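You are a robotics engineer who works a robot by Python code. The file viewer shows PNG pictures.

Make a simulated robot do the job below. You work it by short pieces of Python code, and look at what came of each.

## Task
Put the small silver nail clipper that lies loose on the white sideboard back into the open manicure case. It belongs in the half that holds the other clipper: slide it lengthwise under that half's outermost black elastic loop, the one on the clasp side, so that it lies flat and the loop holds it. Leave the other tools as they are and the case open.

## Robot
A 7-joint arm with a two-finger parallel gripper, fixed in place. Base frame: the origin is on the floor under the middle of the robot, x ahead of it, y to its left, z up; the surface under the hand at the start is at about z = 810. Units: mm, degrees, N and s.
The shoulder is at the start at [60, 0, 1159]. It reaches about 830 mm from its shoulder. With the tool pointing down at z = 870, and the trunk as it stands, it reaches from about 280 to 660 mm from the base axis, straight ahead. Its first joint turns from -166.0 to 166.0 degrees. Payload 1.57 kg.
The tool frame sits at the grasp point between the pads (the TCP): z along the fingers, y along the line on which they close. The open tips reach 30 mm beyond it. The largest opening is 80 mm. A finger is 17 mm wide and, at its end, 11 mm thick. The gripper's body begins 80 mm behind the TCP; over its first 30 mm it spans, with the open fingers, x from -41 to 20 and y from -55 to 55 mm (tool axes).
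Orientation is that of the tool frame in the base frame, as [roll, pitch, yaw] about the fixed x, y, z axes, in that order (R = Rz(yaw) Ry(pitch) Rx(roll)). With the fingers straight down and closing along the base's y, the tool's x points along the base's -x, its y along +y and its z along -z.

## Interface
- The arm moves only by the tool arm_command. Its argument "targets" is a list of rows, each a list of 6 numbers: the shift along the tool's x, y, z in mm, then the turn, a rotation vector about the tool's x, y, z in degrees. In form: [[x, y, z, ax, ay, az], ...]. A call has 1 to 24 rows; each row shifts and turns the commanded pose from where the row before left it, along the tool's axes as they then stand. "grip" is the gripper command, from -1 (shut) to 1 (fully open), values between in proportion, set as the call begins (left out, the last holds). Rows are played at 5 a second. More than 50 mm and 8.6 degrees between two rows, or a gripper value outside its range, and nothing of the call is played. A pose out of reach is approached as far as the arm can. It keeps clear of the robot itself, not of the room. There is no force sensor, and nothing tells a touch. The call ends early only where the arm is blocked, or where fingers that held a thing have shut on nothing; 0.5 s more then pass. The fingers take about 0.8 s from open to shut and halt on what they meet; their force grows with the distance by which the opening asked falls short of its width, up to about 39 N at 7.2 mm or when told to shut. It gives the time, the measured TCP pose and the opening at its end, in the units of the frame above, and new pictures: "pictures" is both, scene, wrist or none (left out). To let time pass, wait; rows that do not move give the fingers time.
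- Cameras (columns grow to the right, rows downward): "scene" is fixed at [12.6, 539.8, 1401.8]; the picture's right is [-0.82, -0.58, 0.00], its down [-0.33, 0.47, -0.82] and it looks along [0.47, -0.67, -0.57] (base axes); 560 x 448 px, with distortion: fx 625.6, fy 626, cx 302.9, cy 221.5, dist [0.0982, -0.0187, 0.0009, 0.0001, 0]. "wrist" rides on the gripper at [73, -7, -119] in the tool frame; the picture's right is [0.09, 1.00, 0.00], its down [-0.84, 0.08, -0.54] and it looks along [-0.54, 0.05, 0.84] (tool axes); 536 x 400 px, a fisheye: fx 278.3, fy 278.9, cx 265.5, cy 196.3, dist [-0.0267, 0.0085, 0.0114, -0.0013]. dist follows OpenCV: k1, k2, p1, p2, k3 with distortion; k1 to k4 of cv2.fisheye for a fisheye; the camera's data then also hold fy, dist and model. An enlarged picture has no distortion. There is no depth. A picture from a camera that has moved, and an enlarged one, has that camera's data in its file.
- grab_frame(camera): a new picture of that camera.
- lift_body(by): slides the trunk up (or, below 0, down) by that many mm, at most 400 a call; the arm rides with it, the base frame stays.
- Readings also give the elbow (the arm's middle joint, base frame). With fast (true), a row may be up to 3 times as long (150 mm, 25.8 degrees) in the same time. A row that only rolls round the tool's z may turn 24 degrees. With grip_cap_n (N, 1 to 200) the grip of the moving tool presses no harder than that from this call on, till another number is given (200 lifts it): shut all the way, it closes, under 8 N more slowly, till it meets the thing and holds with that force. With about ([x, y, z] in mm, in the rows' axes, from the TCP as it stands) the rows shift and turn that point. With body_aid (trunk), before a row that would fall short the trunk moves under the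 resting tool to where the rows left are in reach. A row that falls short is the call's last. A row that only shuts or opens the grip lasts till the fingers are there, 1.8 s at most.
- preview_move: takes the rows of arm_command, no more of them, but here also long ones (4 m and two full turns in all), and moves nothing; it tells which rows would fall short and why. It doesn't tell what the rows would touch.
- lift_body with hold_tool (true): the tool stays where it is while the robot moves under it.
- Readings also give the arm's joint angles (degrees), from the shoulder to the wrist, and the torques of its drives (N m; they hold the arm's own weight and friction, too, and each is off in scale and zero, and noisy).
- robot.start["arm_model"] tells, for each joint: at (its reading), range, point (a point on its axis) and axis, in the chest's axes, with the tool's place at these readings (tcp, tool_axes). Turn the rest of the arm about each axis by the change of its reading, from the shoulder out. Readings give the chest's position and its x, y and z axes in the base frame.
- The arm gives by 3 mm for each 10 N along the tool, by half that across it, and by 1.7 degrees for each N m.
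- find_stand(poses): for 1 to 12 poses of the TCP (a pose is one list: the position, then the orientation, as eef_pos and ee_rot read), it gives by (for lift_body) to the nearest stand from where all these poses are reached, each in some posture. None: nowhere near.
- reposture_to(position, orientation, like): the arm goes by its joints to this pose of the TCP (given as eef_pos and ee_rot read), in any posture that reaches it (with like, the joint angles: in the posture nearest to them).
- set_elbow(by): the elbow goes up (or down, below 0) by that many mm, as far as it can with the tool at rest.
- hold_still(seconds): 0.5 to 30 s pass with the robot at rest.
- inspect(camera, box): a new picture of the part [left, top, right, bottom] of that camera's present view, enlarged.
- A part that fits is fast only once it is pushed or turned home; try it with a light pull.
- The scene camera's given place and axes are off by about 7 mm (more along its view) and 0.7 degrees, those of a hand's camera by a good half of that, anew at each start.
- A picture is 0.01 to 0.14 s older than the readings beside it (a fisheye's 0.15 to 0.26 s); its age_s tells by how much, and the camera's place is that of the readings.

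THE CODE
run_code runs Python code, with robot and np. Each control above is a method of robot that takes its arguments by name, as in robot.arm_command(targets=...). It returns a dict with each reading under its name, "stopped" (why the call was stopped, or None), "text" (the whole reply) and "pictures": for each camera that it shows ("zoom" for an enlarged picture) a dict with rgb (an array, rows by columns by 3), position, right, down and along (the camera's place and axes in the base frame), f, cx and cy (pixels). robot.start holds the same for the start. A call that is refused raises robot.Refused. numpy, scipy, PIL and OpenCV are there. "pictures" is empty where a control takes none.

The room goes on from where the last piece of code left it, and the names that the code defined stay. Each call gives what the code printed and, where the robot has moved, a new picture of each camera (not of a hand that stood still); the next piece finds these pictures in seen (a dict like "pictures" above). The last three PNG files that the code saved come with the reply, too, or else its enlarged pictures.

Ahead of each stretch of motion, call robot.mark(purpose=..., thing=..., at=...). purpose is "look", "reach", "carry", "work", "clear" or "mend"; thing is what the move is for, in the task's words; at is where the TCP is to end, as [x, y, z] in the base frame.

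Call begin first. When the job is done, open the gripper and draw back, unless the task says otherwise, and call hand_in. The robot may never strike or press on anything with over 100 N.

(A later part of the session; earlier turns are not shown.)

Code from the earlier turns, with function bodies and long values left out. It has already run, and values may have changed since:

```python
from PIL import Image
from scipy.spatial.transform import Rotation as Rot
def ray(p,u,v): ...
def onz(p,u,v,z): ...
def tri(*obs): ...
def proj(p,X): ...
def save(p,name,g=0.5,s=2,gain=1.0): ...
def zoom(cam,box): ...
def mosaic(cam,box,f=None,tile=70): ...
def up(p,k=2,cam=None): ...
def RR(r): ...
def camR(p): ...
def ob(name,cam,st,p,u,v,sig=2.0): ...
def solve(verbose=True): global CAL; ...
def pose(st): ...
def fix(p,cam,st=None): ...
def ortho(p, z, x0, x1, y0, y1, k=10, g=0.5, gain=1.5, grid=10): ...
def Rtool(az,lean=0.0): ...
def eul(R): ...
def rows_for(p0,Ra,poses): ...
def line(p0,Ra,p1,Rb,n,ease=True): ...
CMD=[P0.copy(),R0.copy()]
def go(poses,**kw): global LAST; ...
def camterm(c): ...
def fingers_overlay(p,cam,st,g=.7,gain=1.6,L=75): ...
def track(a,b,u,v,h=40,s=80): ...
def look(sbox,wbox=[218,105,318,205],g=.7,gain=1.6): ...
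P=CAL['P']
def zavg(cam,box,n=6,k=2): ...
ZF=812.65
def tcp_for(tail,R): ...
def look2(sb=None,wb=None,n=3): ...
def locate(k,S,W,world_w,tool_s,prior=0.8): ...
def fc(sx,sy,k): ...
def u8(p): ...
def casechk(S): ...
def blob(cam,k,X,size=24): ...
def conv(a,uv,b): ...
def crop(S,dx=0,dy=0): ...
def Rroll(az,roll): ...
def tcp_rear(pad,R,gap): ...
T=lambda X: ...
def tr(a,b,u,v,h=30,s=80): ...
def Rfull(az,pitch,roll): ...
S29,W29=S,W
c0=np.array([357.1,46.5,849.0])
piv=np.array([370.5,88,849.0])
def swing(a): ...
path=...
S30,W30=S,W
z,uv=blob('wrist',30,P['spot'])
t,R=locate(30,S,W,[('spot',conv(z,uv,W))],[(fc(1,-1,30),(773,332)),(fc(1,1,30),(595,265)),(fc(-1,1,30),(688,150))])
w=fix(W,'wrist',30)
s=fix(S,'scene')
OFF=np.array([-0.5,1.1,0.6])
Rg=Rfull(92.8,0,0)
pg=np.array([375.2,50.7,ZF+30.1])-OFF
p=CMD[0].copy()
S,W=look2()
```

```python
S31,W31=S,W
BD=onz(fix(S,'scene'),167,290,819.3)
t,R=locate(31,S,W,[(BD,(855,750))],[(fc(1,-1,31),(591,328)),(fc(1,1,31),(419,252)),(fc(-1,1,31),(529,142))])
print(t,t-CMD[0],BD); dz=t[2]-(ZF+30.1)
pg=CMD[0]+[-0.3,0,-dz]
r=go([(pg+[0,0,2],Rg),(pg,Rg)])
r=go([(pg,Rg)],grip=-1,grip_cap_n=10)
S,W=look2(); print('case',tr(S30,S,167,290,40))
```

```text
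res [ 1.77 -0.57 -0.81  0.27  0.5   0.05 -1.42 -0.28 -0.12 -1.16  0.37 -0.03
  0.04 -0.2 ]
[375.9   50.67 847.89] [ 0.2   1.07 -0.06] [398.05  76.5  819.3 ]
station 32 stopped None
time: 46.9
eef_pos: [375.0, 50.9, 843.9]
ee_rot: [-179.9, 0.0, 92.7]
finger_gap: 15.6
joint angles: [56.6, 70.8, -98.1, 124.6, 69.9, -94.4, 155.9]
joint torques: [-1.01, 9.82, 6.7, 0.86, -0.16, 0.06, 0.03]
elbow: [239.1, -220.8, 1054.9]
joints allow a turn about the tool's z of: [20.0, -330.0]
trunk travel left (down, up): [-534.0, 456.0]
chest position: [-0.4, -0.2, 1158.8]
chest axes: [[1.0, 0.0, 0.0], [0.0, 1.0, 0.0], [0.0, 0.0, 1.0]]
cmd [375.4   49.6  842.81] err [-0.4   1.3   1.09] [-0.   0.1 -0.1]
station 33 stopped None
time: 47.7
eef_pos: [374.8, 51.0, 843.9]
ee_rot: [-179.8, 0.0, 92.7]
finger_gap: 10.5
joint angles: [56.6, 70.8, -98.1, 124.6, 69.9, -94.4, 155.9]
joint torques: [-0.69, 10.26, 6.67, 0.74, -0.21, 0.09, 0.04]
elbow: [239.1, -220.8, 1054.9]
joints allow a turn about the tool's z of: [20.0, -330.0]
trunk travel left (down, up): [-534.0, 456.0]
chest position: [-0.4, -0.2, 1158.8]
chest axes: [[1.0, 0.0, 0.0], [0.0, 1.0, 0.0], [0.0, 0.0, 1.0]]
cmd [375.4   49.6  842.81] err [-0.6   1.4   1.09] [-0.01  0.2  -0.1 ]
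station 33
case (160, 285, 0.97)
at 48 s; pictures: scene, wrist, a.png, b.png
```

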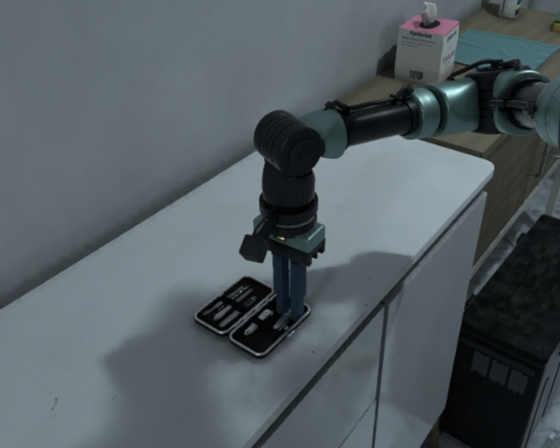

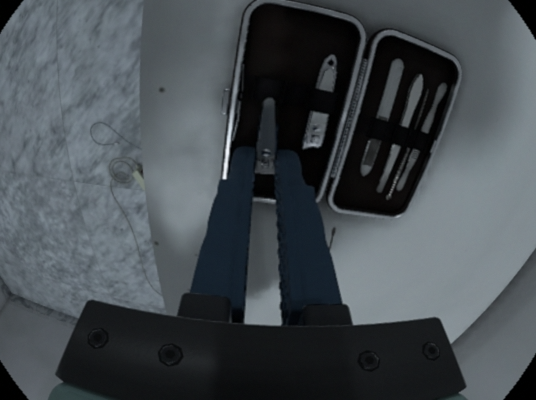

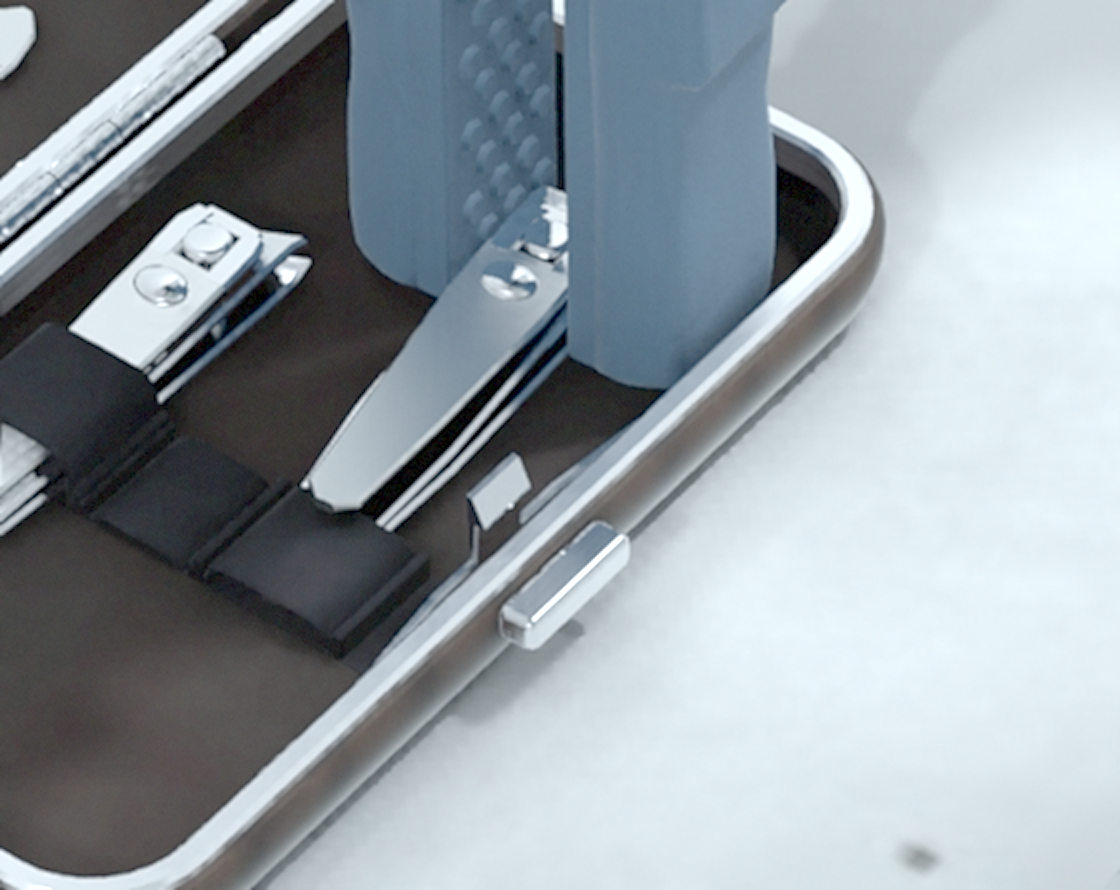

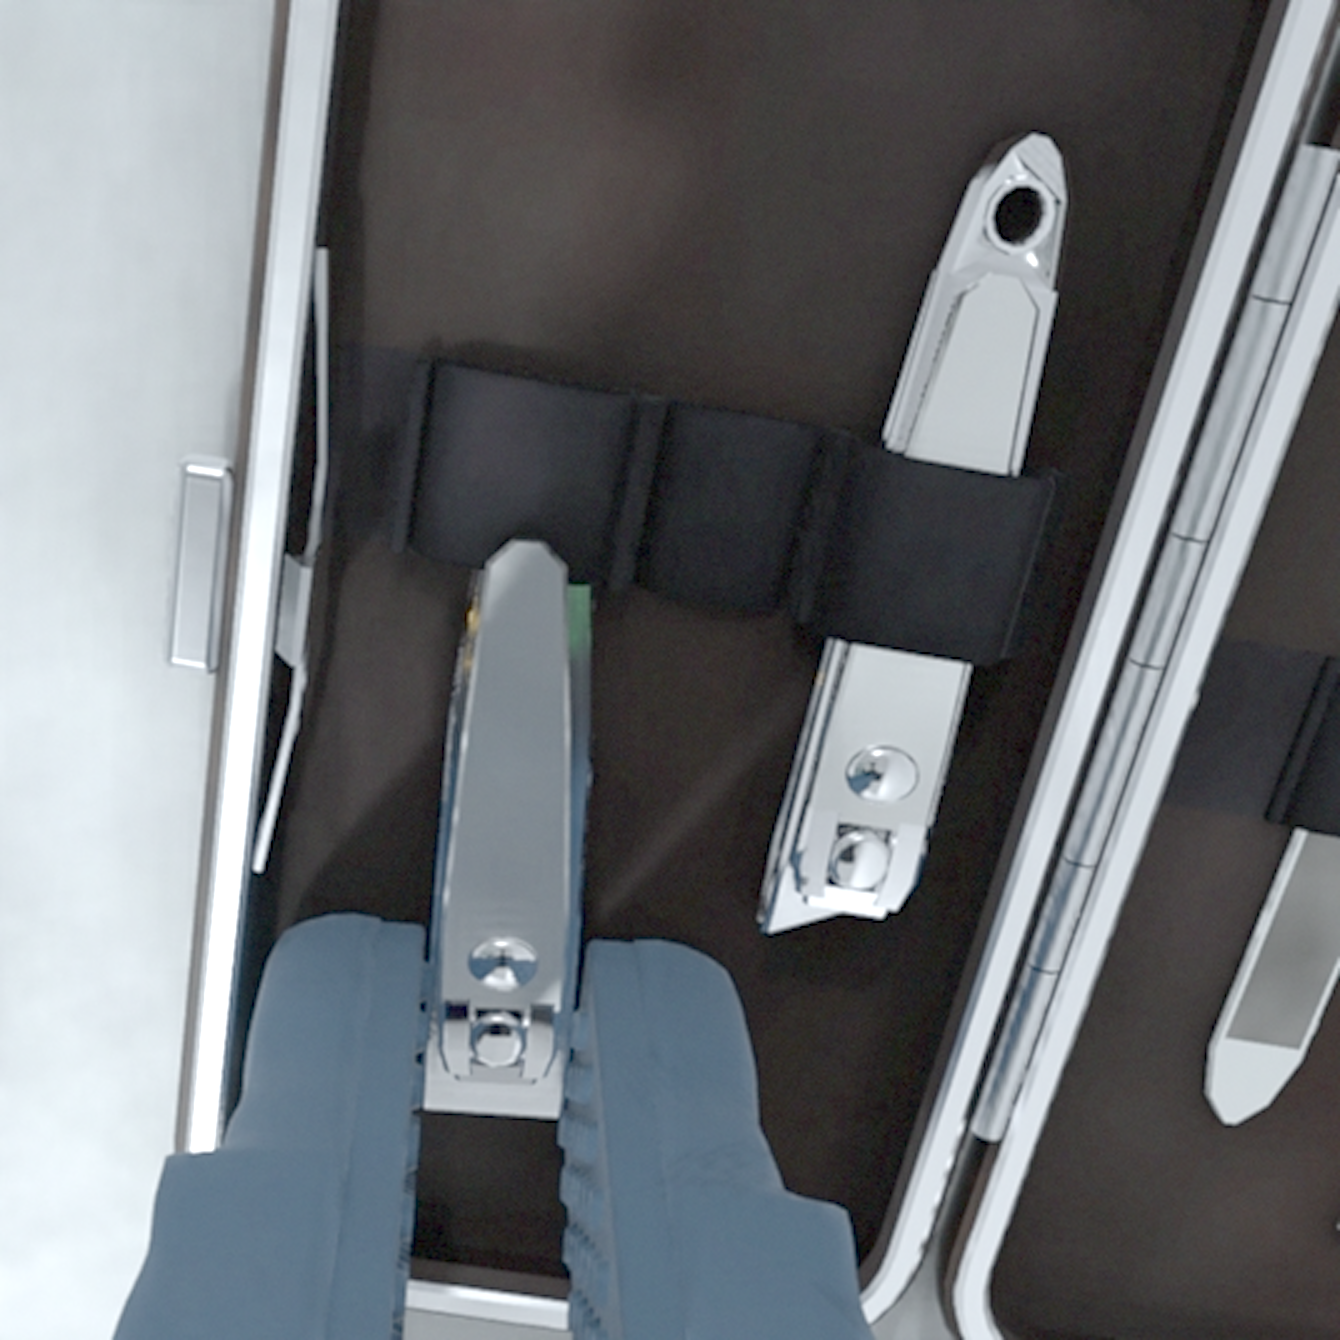

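```python
S33,W33=S,W
BD=onz(fix(S,'scene'),160,285,819.3)
t,R=locate(33,S,W,[(BD,(882,773))],[(fc(1,-1,33),(570,358))])
w=fix(W,'wrist',33); s=fix(S,'scene'); print(t,t-CMD[0],BD)
for n,a,b in [('dim',(508,280),(503,964)),('lever tip',(323,503),(529,541))]:
    X,e=tri((s,*a),(w,*b)); print(n,X,e,R.T@(X-t))
for n,u,v,zz in [('post out',398,551,814.6),('post mid',617,587,814.6),('hA',424,1109,816.9),('hB',560,1119,816.9),('spr',259,871,818.1),('spr2',322,249,818.1)]:
    X=onz(w,u,v,zz); print(n,X,R.T@(X-t))
SL=zavg('scene',[262,319,290,341],6); save(SL,'a.png',.55,1,2.5)
```

```text
res [ 1.49  0.13 -0.98 -0.49  1.06 -0.45 -0.65 -0.01 -0.06 -0.14]
[375.64  50.64 843.38] [0.24 1.04 0.57] [398.91  76.37 819.3 ]
dim [374.87  58.95 819.63] [0.1, 0.1] [ 8.34 -0.3  23.74]
lever tip [372.54  87.97 818.16] [0.1, 0.1] [37.44 -1.26 25.22]
post out [364.03  85.26 814.6 ] [35.13 -9.88 28.81]
post mid [378.93  84.97 814.6 ] [34.14  4.99 28.76]
hA [370.61  44.83 816.9 ] [-5.57 -5.21 26.49]
hB [381.13  45.43 816.9 ] [-5.46  5.33 26.46]
spr [356.7   62.87 818.1 ] [ 13.11 -18.26  25.34]
spr2 [357.63 102.93 818.1 ] [ 53.09 -15.45  25.33]
at 48 s; pictures: a.png
```

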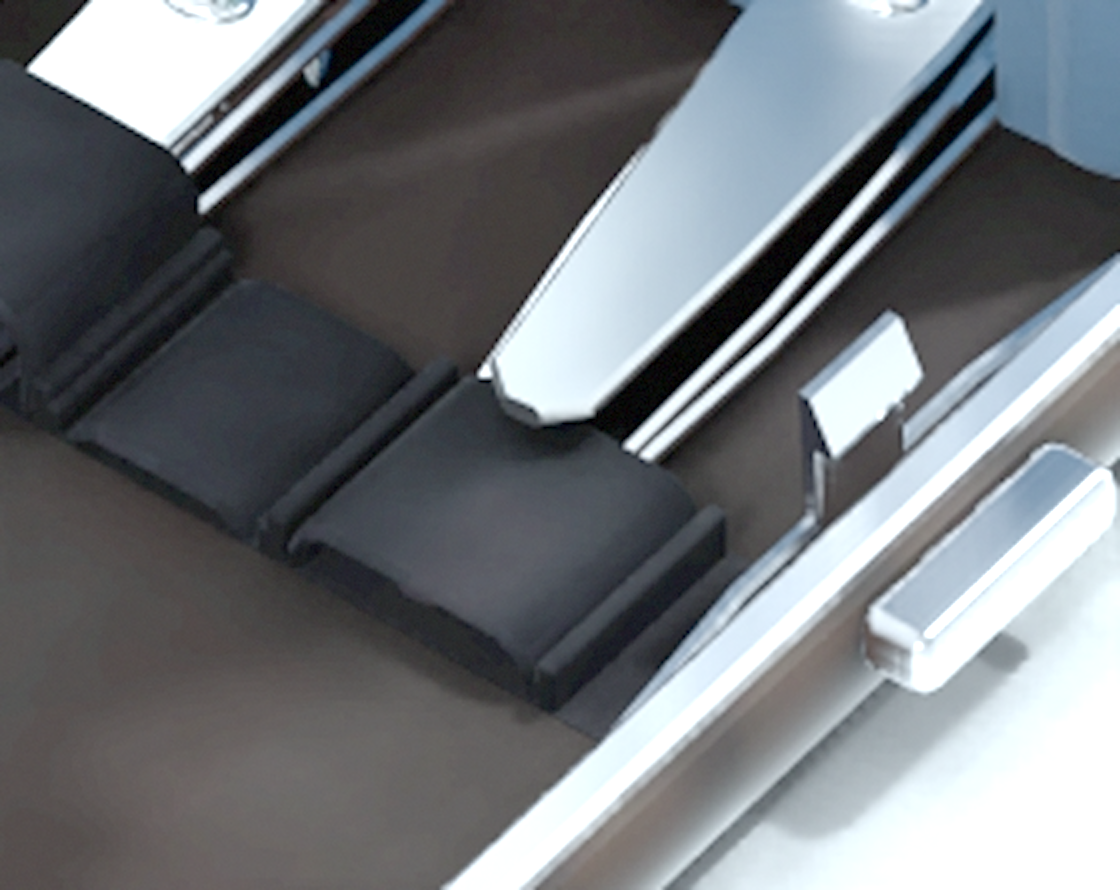

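```python
p=CMD[0].copy(); Rb=Rfull(95.5,0,0)
r=go([(p+[0.2,-2.2,0],Rfull(94,0,0)),(p+[0.3,-4.5,0],Rb),(p+[0.3,-4.5,0],Rb)])
S,W=look2(); print('case',tr(S30,S,167,290,40))
SL=zavg('scene',[262,319,290,341],6); save(SL,'c.png',.55,1,2.5)
```

```text
station 34 stopped None
time: 48.5
eef_pos: [375.0, 45.9, 844.3]
ee_rot: [-179.8, -0.1, 95.2]
finger_gap: 10.5
joint angles: [57.4, 71.2, -98.3, 124.8, 70.1, -94.0, 152.9]
joint torques: [-0.64, 10.18, 6.3, 0.92, -0.14, 0.04, 0.05]
elbow: [235.7, -218.7, 1058.8]
joints allow a turn about the tool's z of: [30.0, -330.0]
trunk travel left (down, up): [-534.0, 456.0]
chest position: [-0.4, -0.2, 1158.8]
chest axes: [[1.0, 0.0, 0.0], [0.0, 1.0, 0.0], [0.0, 0.0, 1.0]]
cmd [375.7   45.1  842.81] err [-0.7   0.8   1.49] [ 0.08  0.21 -0.3 ]
station 34
case (160, 285, 0.97)
at 48 s; pictures: scene, wrist, a.png, b.png, c.png
```

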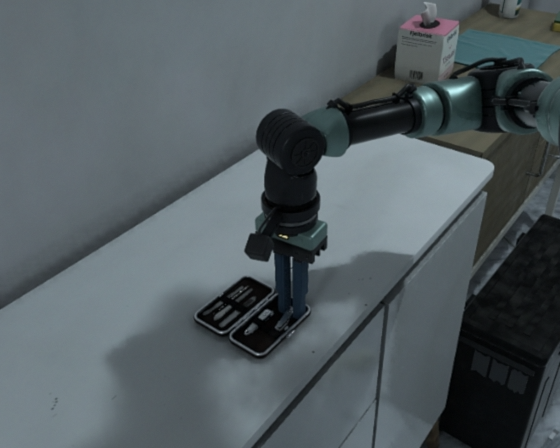

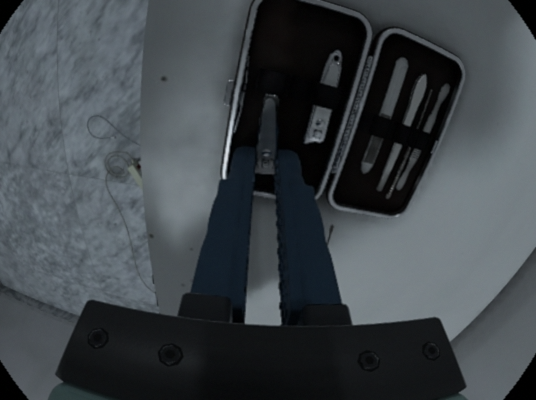

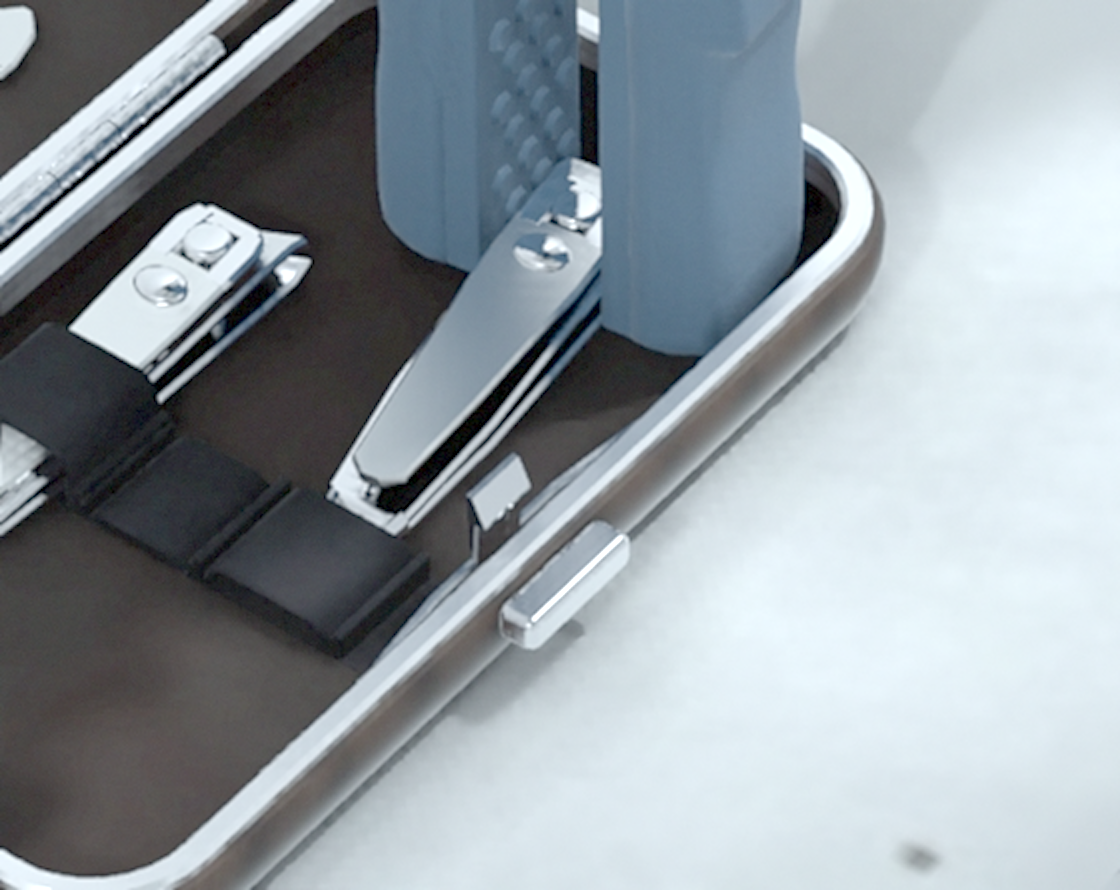

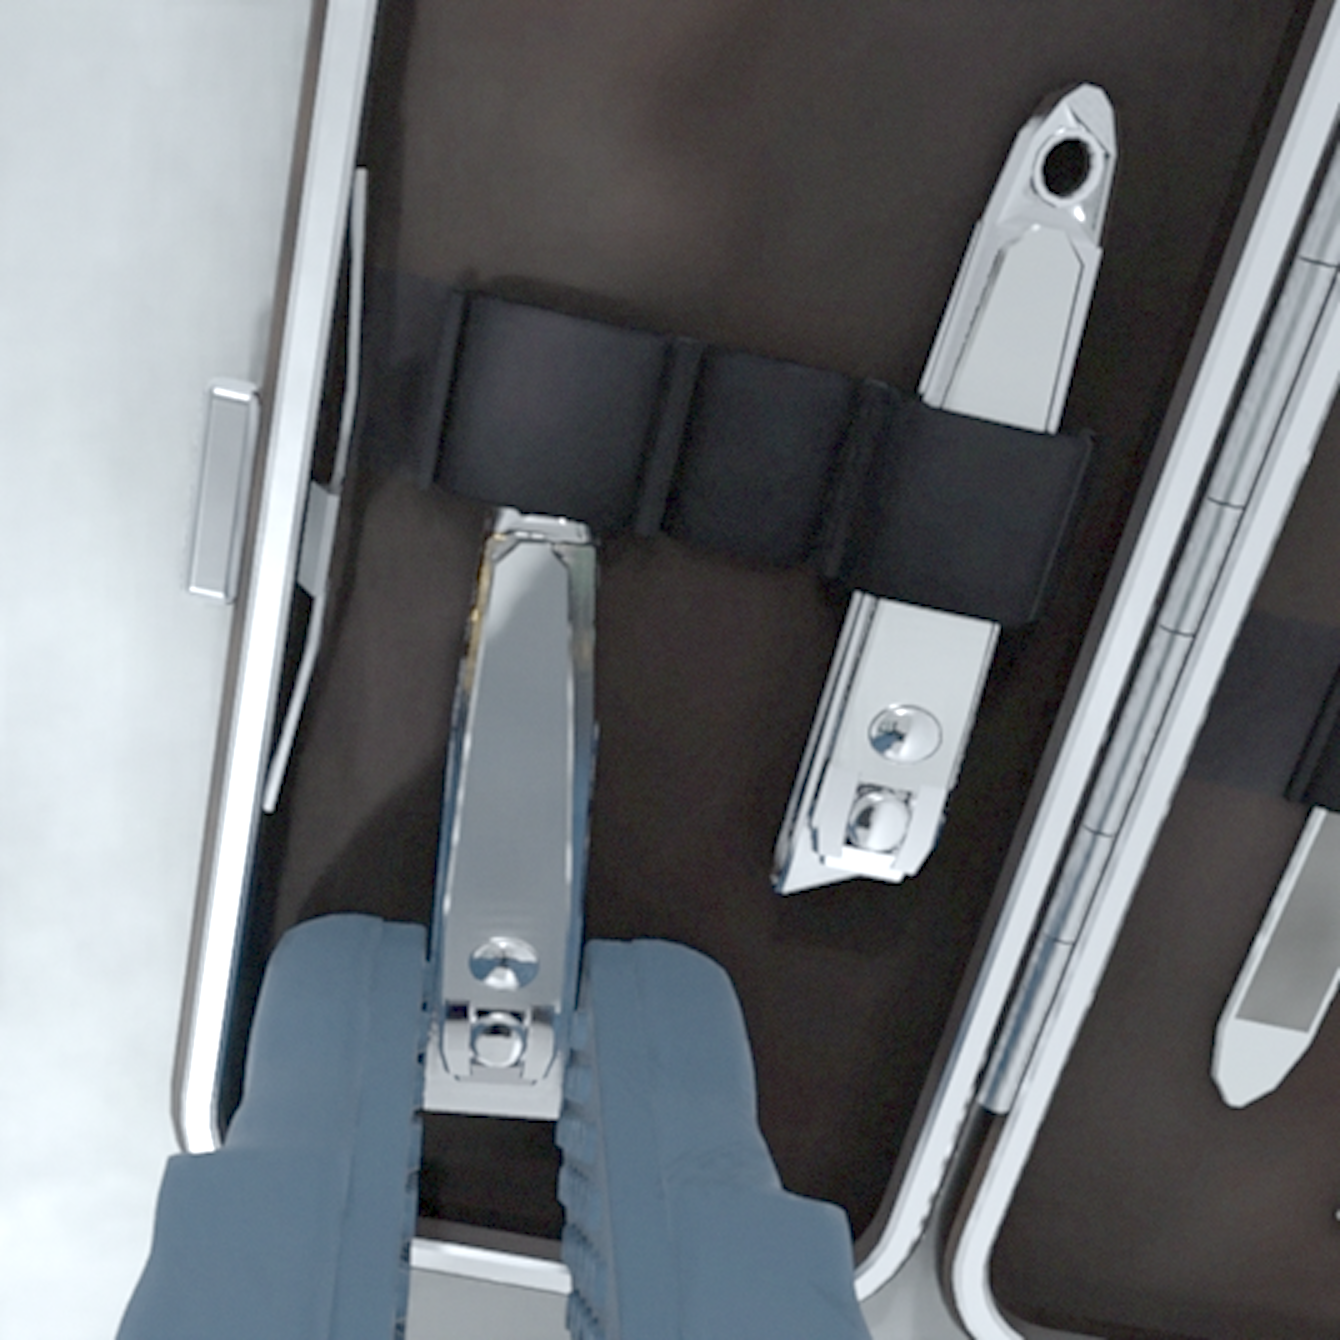

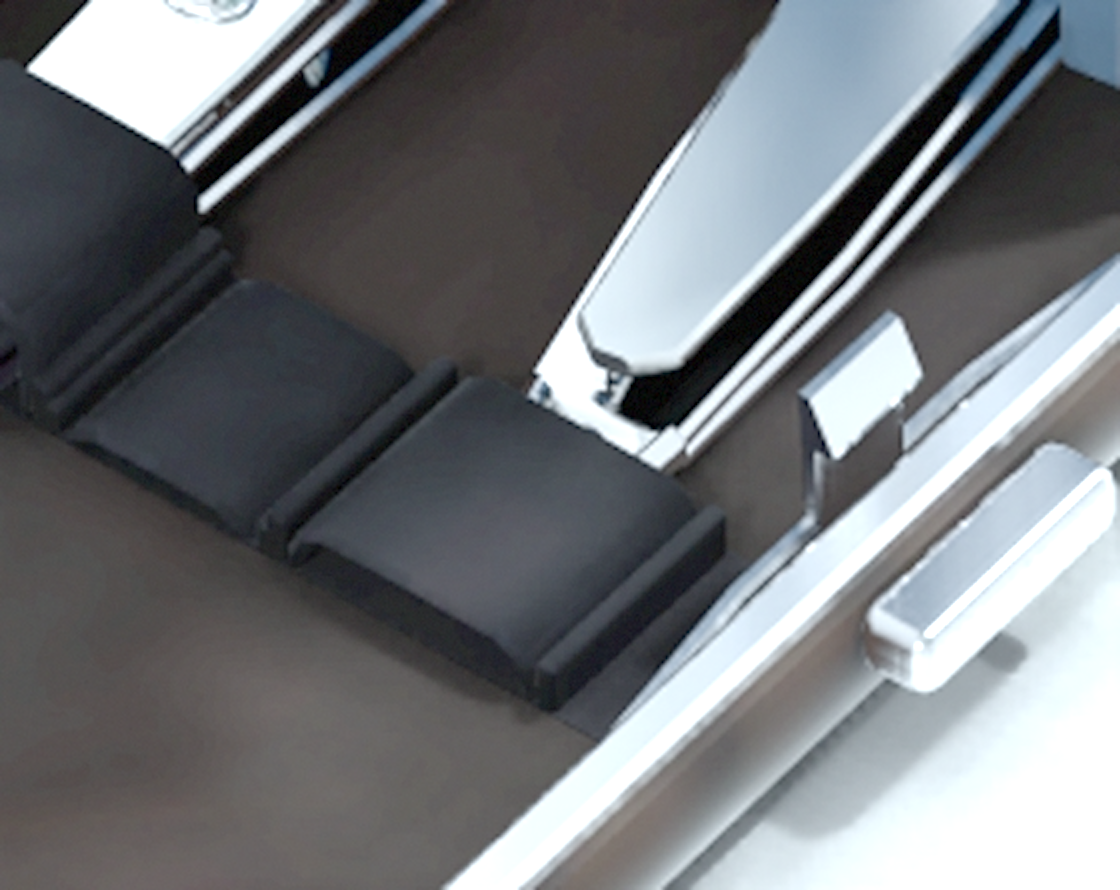

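```python
SL34=SL
r=go([(CMD[0],Rb)],grip=14.2/40-1)
S,W=look2(); print('case',tr(S30,S,167,290,40))
SL=zavg('scene',[262,319,290,341],6); save(SL,'c.png',.55,1,2.5)
```

```text
station 35 stopped None
time: 49.0
eef_pos: [375.0, 45.8, 844.3]
ee_rot: [-179.8, -0.1, 95.2]
finger_gap: 14.5
joint angles: [57.4, 71.2, -98.3, 124.8, 70.1, -94.0, 152.9]
joint torques: [-0.91, 9.94, 6.49, 0.83, -0.09, 0.05, 0.07]
elbow: [235.7, -218.7, 1058.8]
joints allow a turn about the tool's z of: [30.0, -330.0]
trunk travel left (down, up): [-534.0, 456.0]
chest position: [-0.4, -0.2, 1158.8]
chest axes: [[1.0, 0.0, 0.0], [0.0, 1.0, 0.0], [0.0, 0.0, 1.0]]
cmd [375.7   45.1  842.81] err [-0.7   0.7   1.49] [ 0.08  0.21 -0.3 ]
station 35
case (160, 285, 0.96)
at 49 s; pictures: scene, wrist, a.png, b.png, c.png
```

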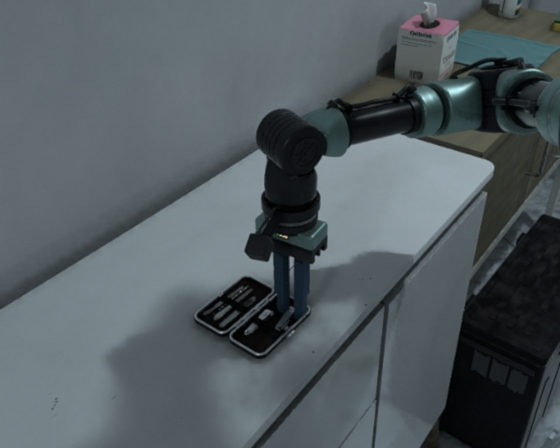

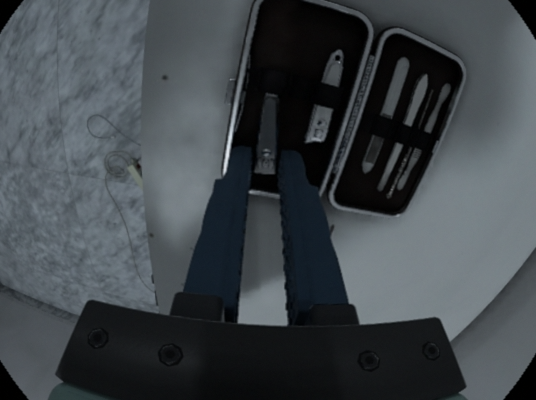

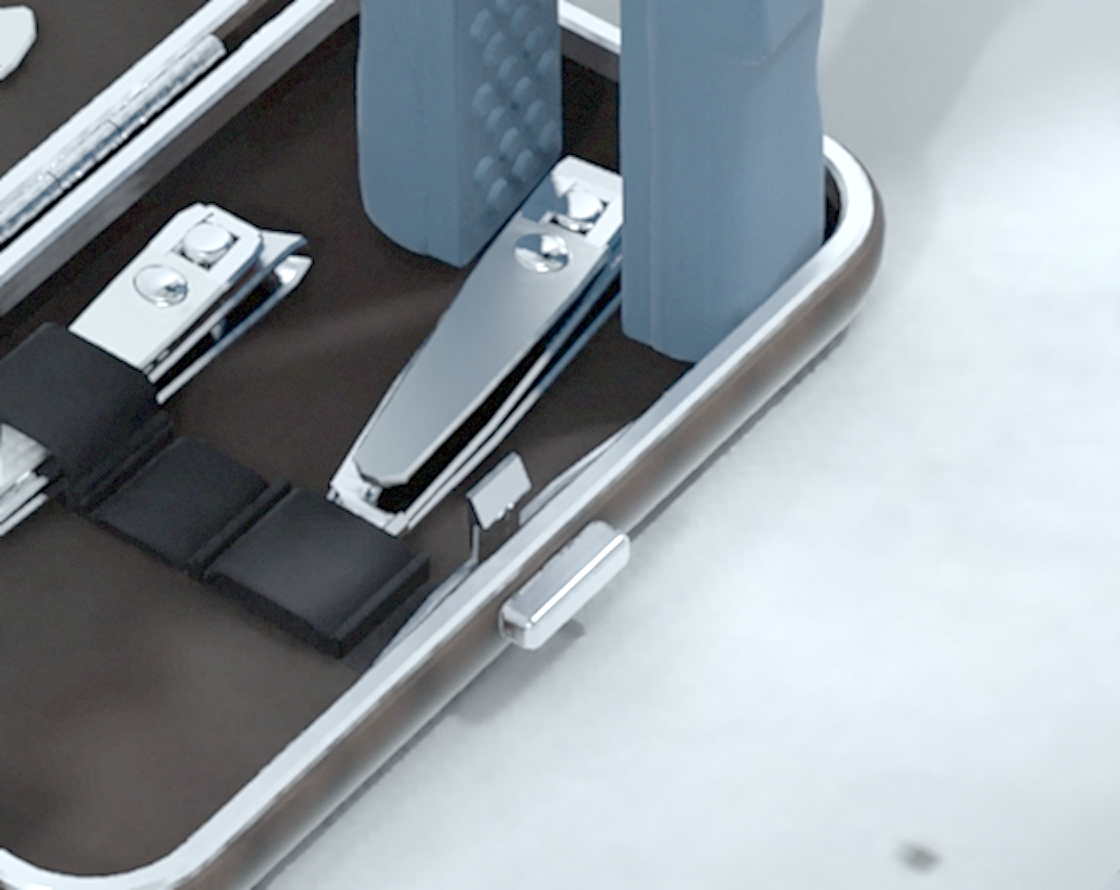

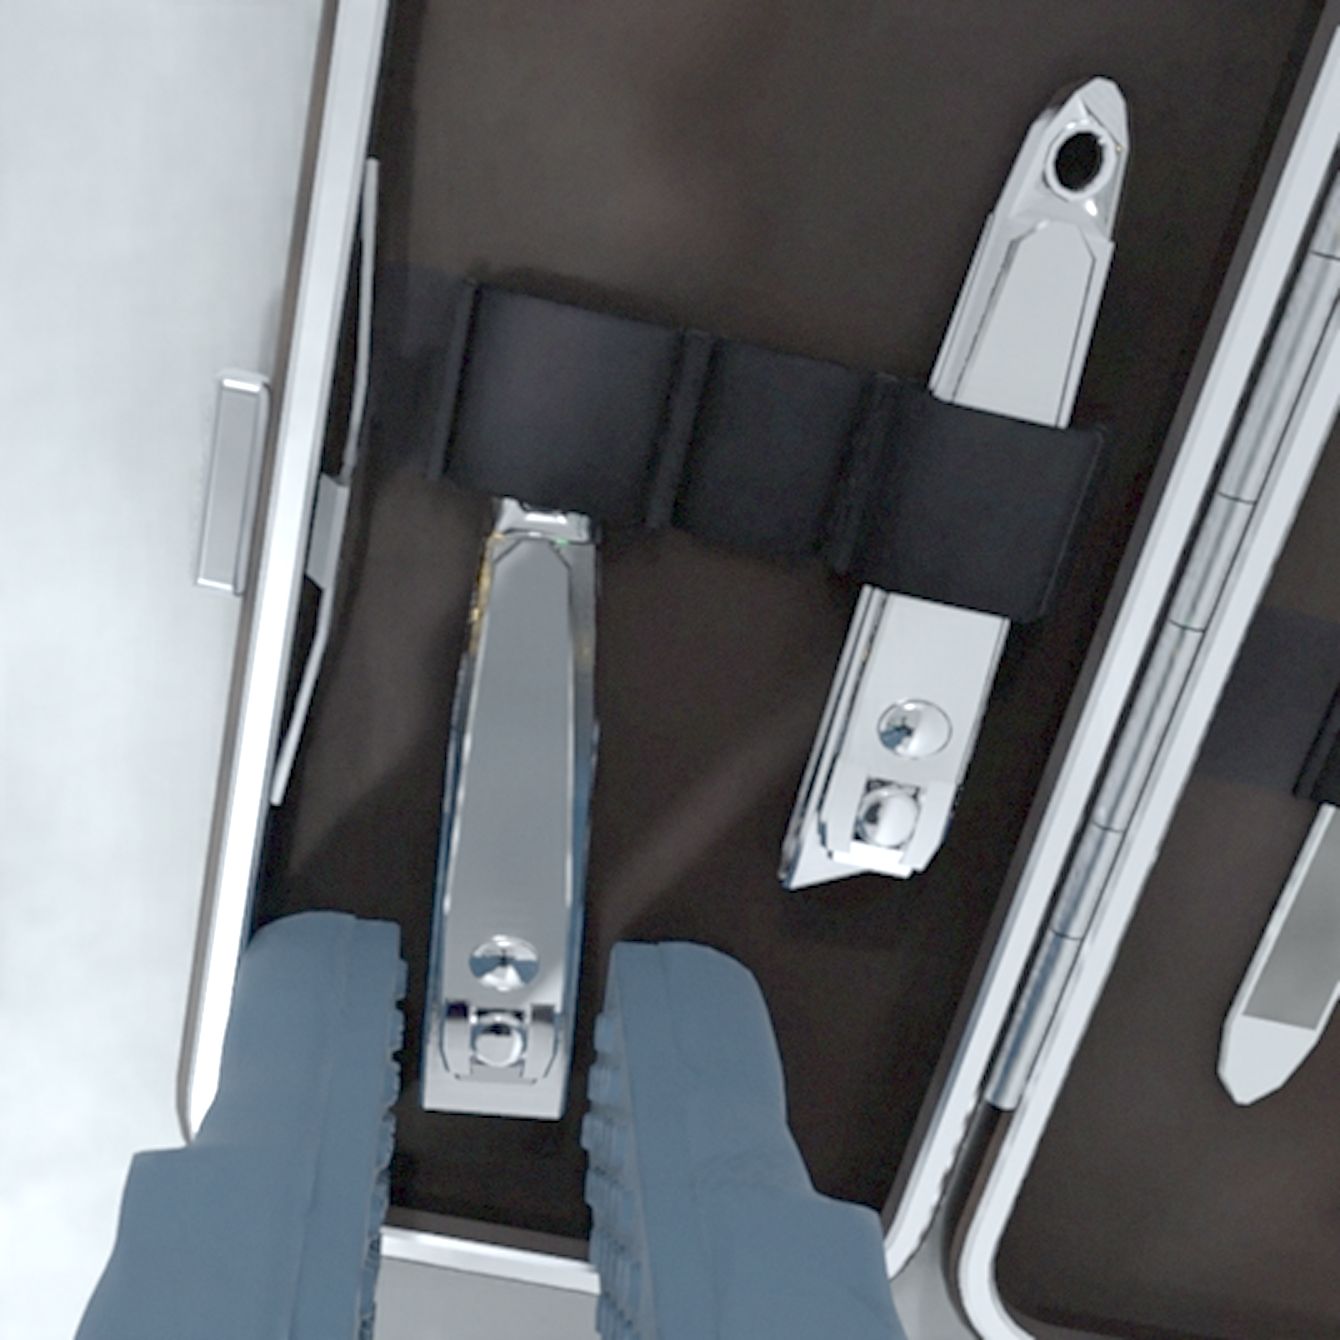

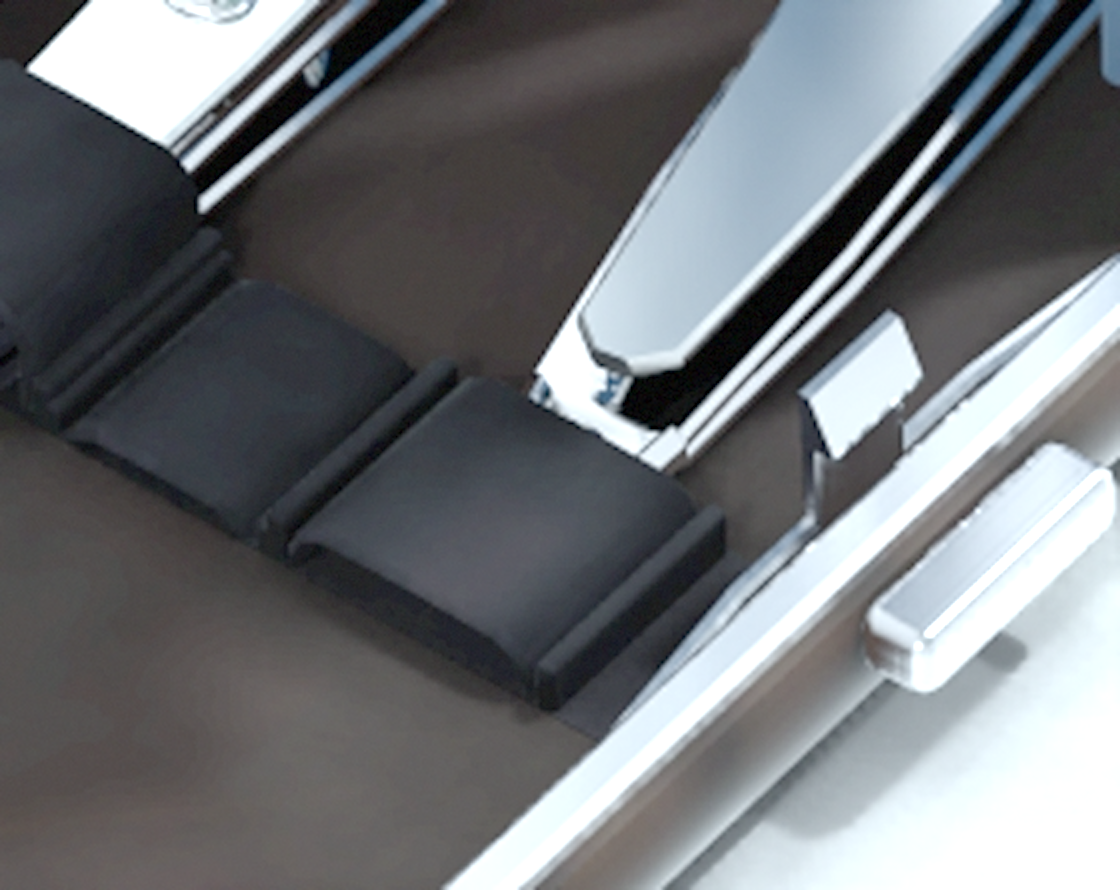

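```python
pgr=CMD[0].copy()
robot.mark(purpose='mend',thing='lever of the small nail clipper',at=[373,71,848])
r=go([(pgr+[0,0,5],Rb),(pgr+[-0.2,2,11.5],Rb)])
pp=np.array([373.2,70.3,846.7])
r=go([(pgr+[-1.2,12,12.5],Rb),(pp+[0,-2,7.5],Rb),(pp+[0,0,6],Rb)],grip=-1)
if r['finger_gap']<2:
    r=go([(pp+[0,0,2.5],Rb),(pp,Rb),(pp,Rb)])
S,W=look2(); print('case',tr(S30,S,167,290,40))
SL=zavg('scene',[262,319,290,341],6); save(SL,'c.png',.55,1,2.5)
```

```text
station 36 stopped None
time: 49.9
eef_pos: [374.5, 48.7, 855.2]
ee_rot: [-179.9, -0.1, 95.2]
finger_gap: 14.5
joint angles: [56.7, 72.5, -97.0, 125.4, 71.9, -94.6, 153.9]
joint torques: [-0.52, 9.54, 6.31, 0.87, -0.22, 0.11, 0.1]
elbow: [243.2, -220.6, 1065.2]
joints allow a turn about the tool's z of: [20.0, -330.0]
trunk travel left (down, up): [-534.0, 456.0]
chest position: [-0.6, 0.2, 1160.5]
chest axes: [[1.0, 0.0, -0.0001], [0.0, 1.0, 0.0], [0.0001, 0.0, 1.0]]
cmd [375.5   47.1  854.31] err [-1.    1.6   0.89] [ 0.09  0.11 -0.3 ]
station 37 stopped None
time: 50.8
eef_pos: [371.8, 72.5, 853.4]
ee_rot: [-179.8, -0.1, 95.2]
finger_gap: 0.1
joint angles: [52.3, 71.3, -96.6, 124.7, 71.1, -95.3, 157.5]
joint torques: [-0.75, 9.71, 6.47, 0.74, -0.17, 0.07, 0.05]
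elbow: [256.9, -206.1, 1059.0]
joints allow a turn about the tool's z of: [20.0, -330.0]
trunk travel left (down, up): [-534.0, 456.0]
chest position: [-0.6, 0.2, 1160.4]
chest axes: [[1.0, 0.0, 0.0], [0.0, 1.0, 0.0], [0.0, 0.0, 1.0]]
cmd [373.2  70.3 852.7] err [-1.4  2.2  0.7] [ 0.08  0.21 -0.3 ]
station 38 stopped None
time: 51.5
eef_pos: [372.7, 70.8, 848.2]
ee_rot: [180.0, 0.0, 95.1]
finger_gap: 0.1
joint angles: [52.7, 70.9, -97.4, 124.5, 70.2, -94.8, 157.1]
joint torques: [-1.04, 8.8, 4.92, 0.74, -0.1, 0.01, 0.11]
elbow: [255.1, -206.4, 1056.1]
joints allow a turn about the tool's z of: [20.0, -330.0]
trunk travel left (down, up): [-534.0, 456.0]
chest position: [-0.8, 0.2, 1160.4]
chest axes: [[1.0, 0.0, 0.0002], [0.0, 1.0, 0.0], [-0.0002, 0.0, 1.0]]
cmd [373.2  70.3 846.7] err [-0.5  0.5  1.5] [ 0.  -0.  -0.4]
station 38
case (160, 286, 0.97)
at 52 s; pictures: scene, wrist, a.png, b.png, c.png
```

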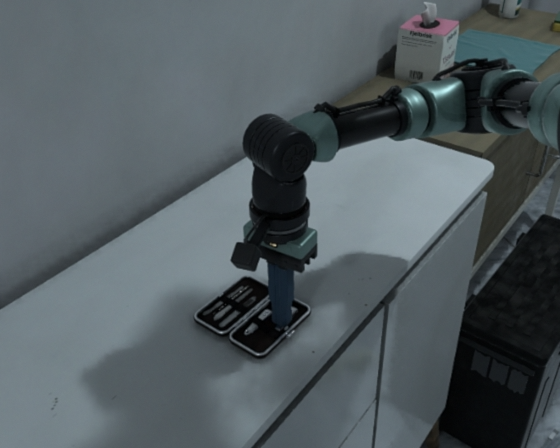

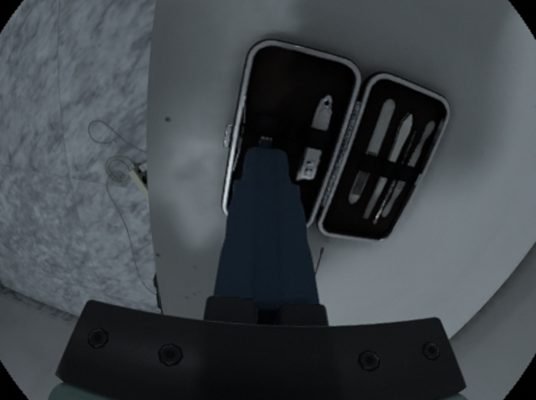

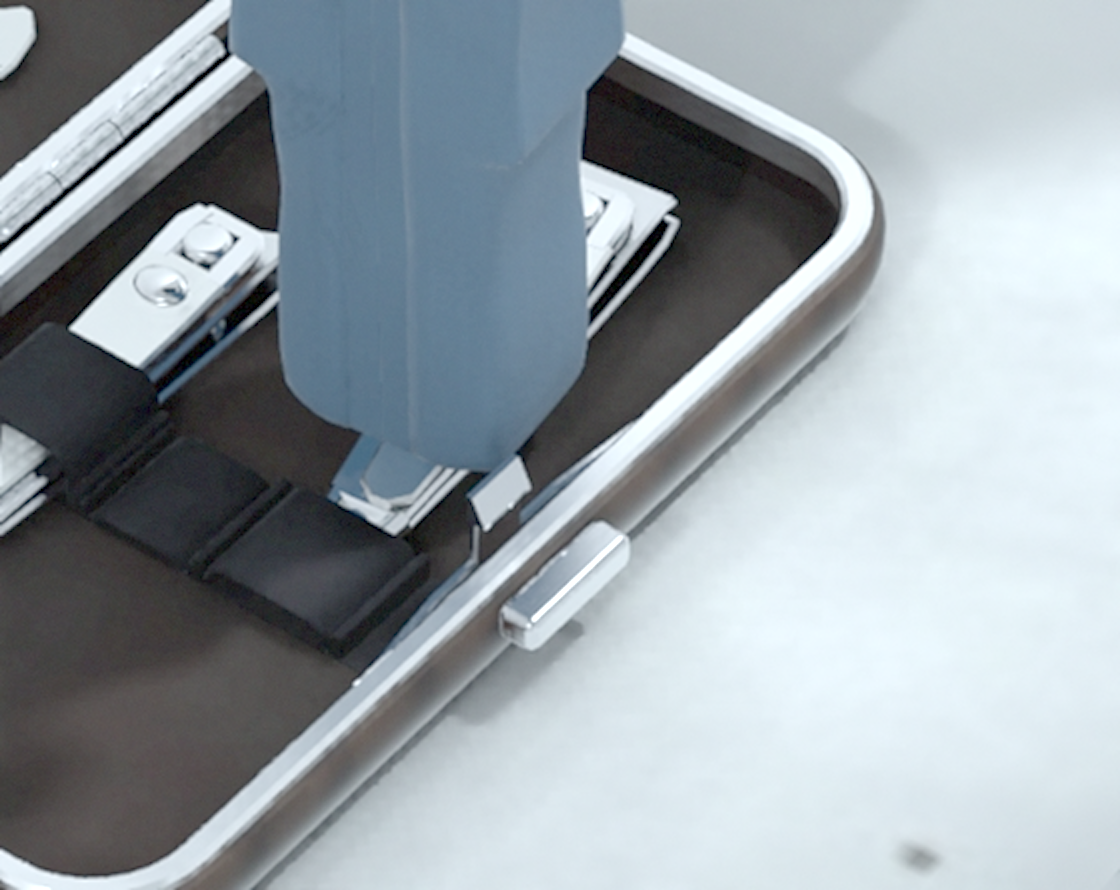

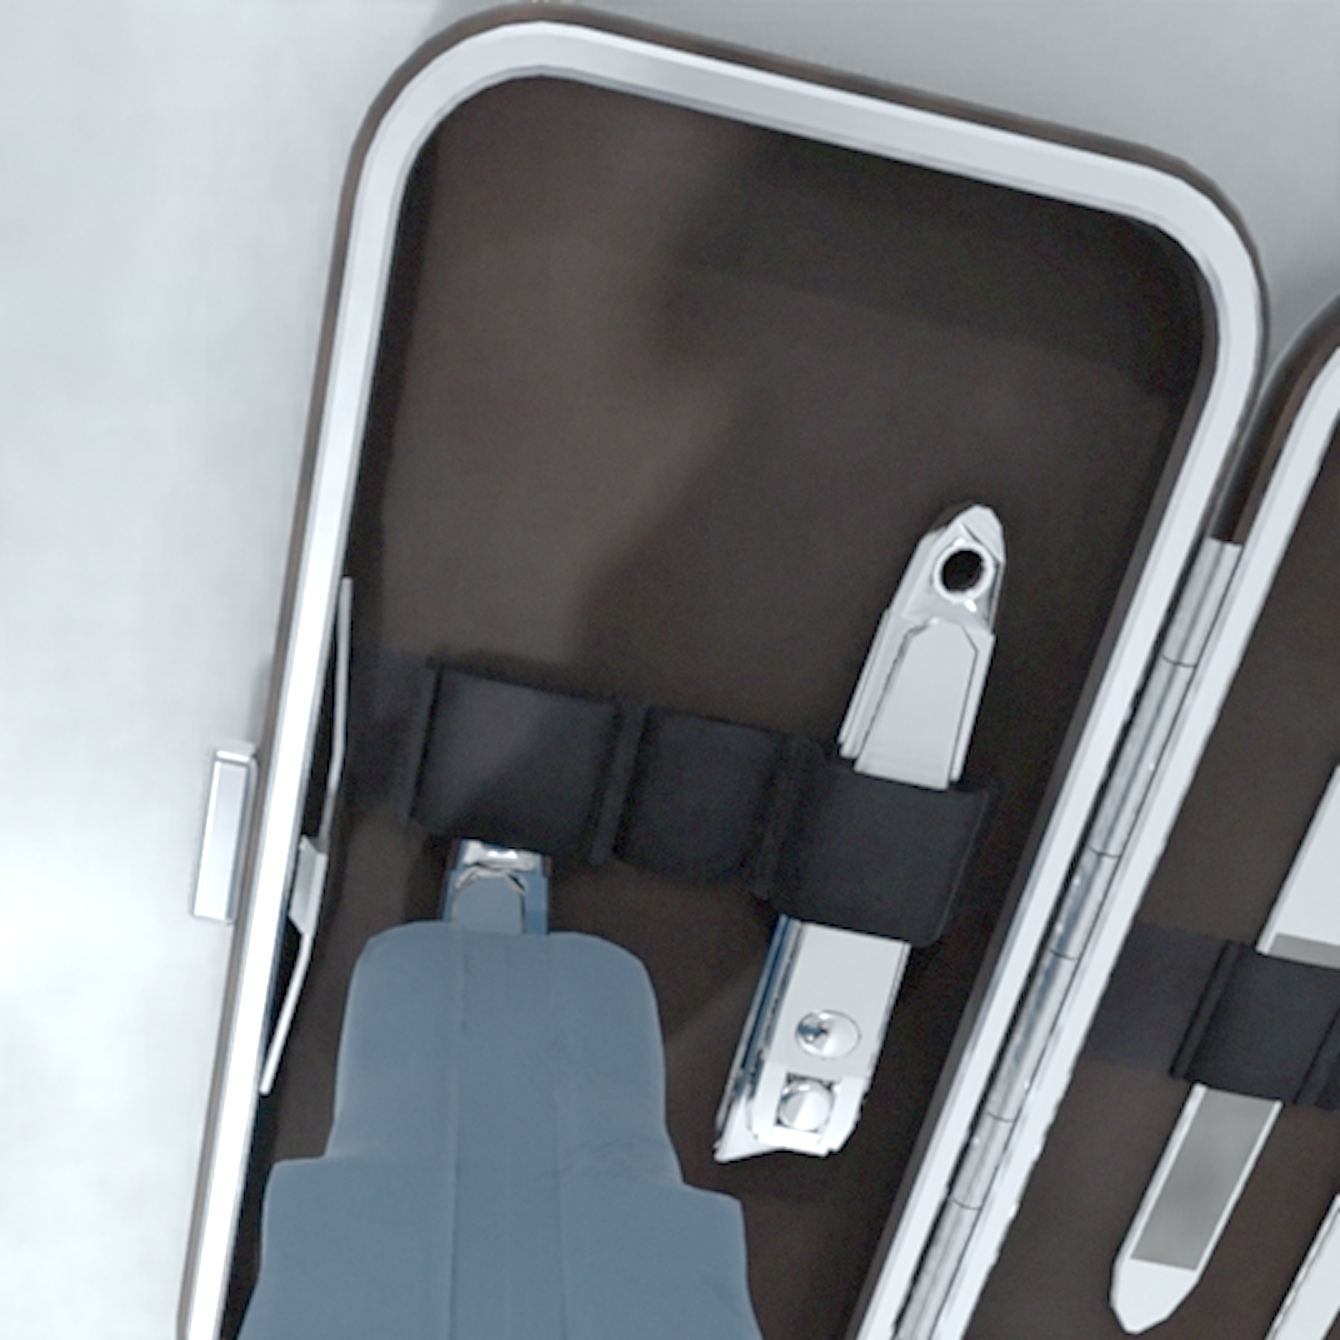

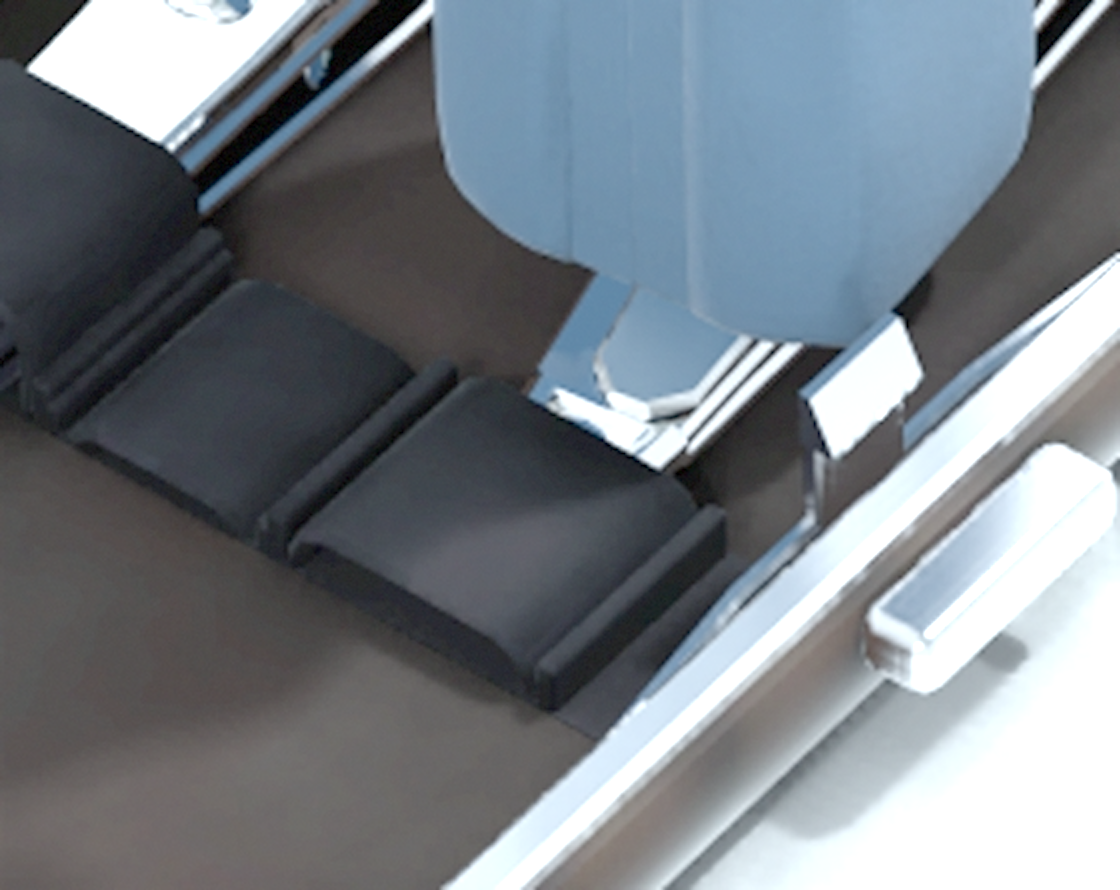

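```python
robot.mark(purpose='reach',thing='small silver nail clipper',at=[376,46,843])
r=go([(pp+[1.0,0,0.2],Rb),(pp+[1.0,0,6.5],Rb)])
r=go([(pp+[1.5,-8,8],Rb),(pgr+[0,4,12],Rb),(pgr+[0.2,0,10],Rb)],grip=14.5/40-1)
if 13.5<r['finger_gap']<16:
    r=go([(pgr+[0.2,0,5],Rb),(pgr+[0.1,0,1.2],Rb),(pgr+[0,0,-0.5],Rb),(pgr+[0,0,-0.5],Rb)])
S,W=look2(); print('case',tr(S30,S,167,290,40))
```

```text
station 39 stopped None
time: 52.2
eef_pos: [372.8, 70.8, 854.7]
ee_rot: [-179.8, -0.2, 95.1]
finger_gap: 0.1
joint angles: [52.4, 71.2, -96.5, 124.6, 71.0, -95.4, 157.2]
joint torques: [-0.51, 10.39, 6.84, 0.83, -0.07, 0.03, 0.05]
elbow: [257.4, -202.5, 1060.1]
joints allow a turn about the tool's z of: [20.0, -330.0]
trunk travel left (down, up): [-534.0, 456.0]
chest position: [-0.7, 0.2, 1160.3]
chest axes: [[1.0, 0.0, 0.0001], [0.0, 1.0, 0.0], [-0.0001, 0.0, 1.0]]
cmd [374.2  70.3 853.2] err [-1.4  0.5  1.5] [ 0.18  0.22 -0.4 ]
station 40 stopped None
time: 53.4
eef_pos: [377.0, 45.9, 852.8]
ee_rot: [-179.8, -0.2, 95.1]
finger_gap: 13.9
joint angles: [57.1, 71.6, -97.0, 125.2, 71.2, -95.1, 153.2]
joint torques: [-0.9, 9.75, 6.37, 0.77, -0.2, 0.06, 0.08]
elbow: [236.5, -222.4, 1060.5]
joints allow a turn about the tool's z of: [30.0, -330.0]
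trunk travel left (down, up): [-534.0, 456.0]
chest position: [-0.6, 0.2, 1160.4]
chest axes: [[1.0, 0.0, 0.0], [0.0, 1.0, 0.0], [0.0, 0.0, 1.0]]
cmd [375.9   45.1  852.81] err [ 1.1   0.8  -0.01] [ 0.18  0.22 -0.4 ]
station 41 stopped None
time: 54.4
eef_pos: [375.8, 45.8, 844.2]
ee_rot: [-179.8, -0.2, 95.1]
finger_gap: 13.9
joint angles: [57.2, 71.8, -98.6, 124.7, 70.4, -93.5, 153.2]
joint torques: [-0.98, 9.81, 6.35, 0.51, -0.2, 0.07, 0.09]
elbow: [240.5, -224.0, 1061.2]
joints allow a turn about the tool's z of: [30.0, -330.0]
trunk travel left (down, up): [-534.0, 456.0]
chest position: [-0.2, -0.3, 1158.5]
chest axes: [[1.0, 0.0, 0.0], [0.0, 1.0, 0.0], [0.0, 0.0, 1.0]]
cmd [375.7   45.1  842.31] err [0.1  0.7  1.89] [ 0.18  0.22 -0.4 ]
station 41
case (160, 285, 0.96)
at 54 s; pictures: scene, wrist, a.png, b.png
```

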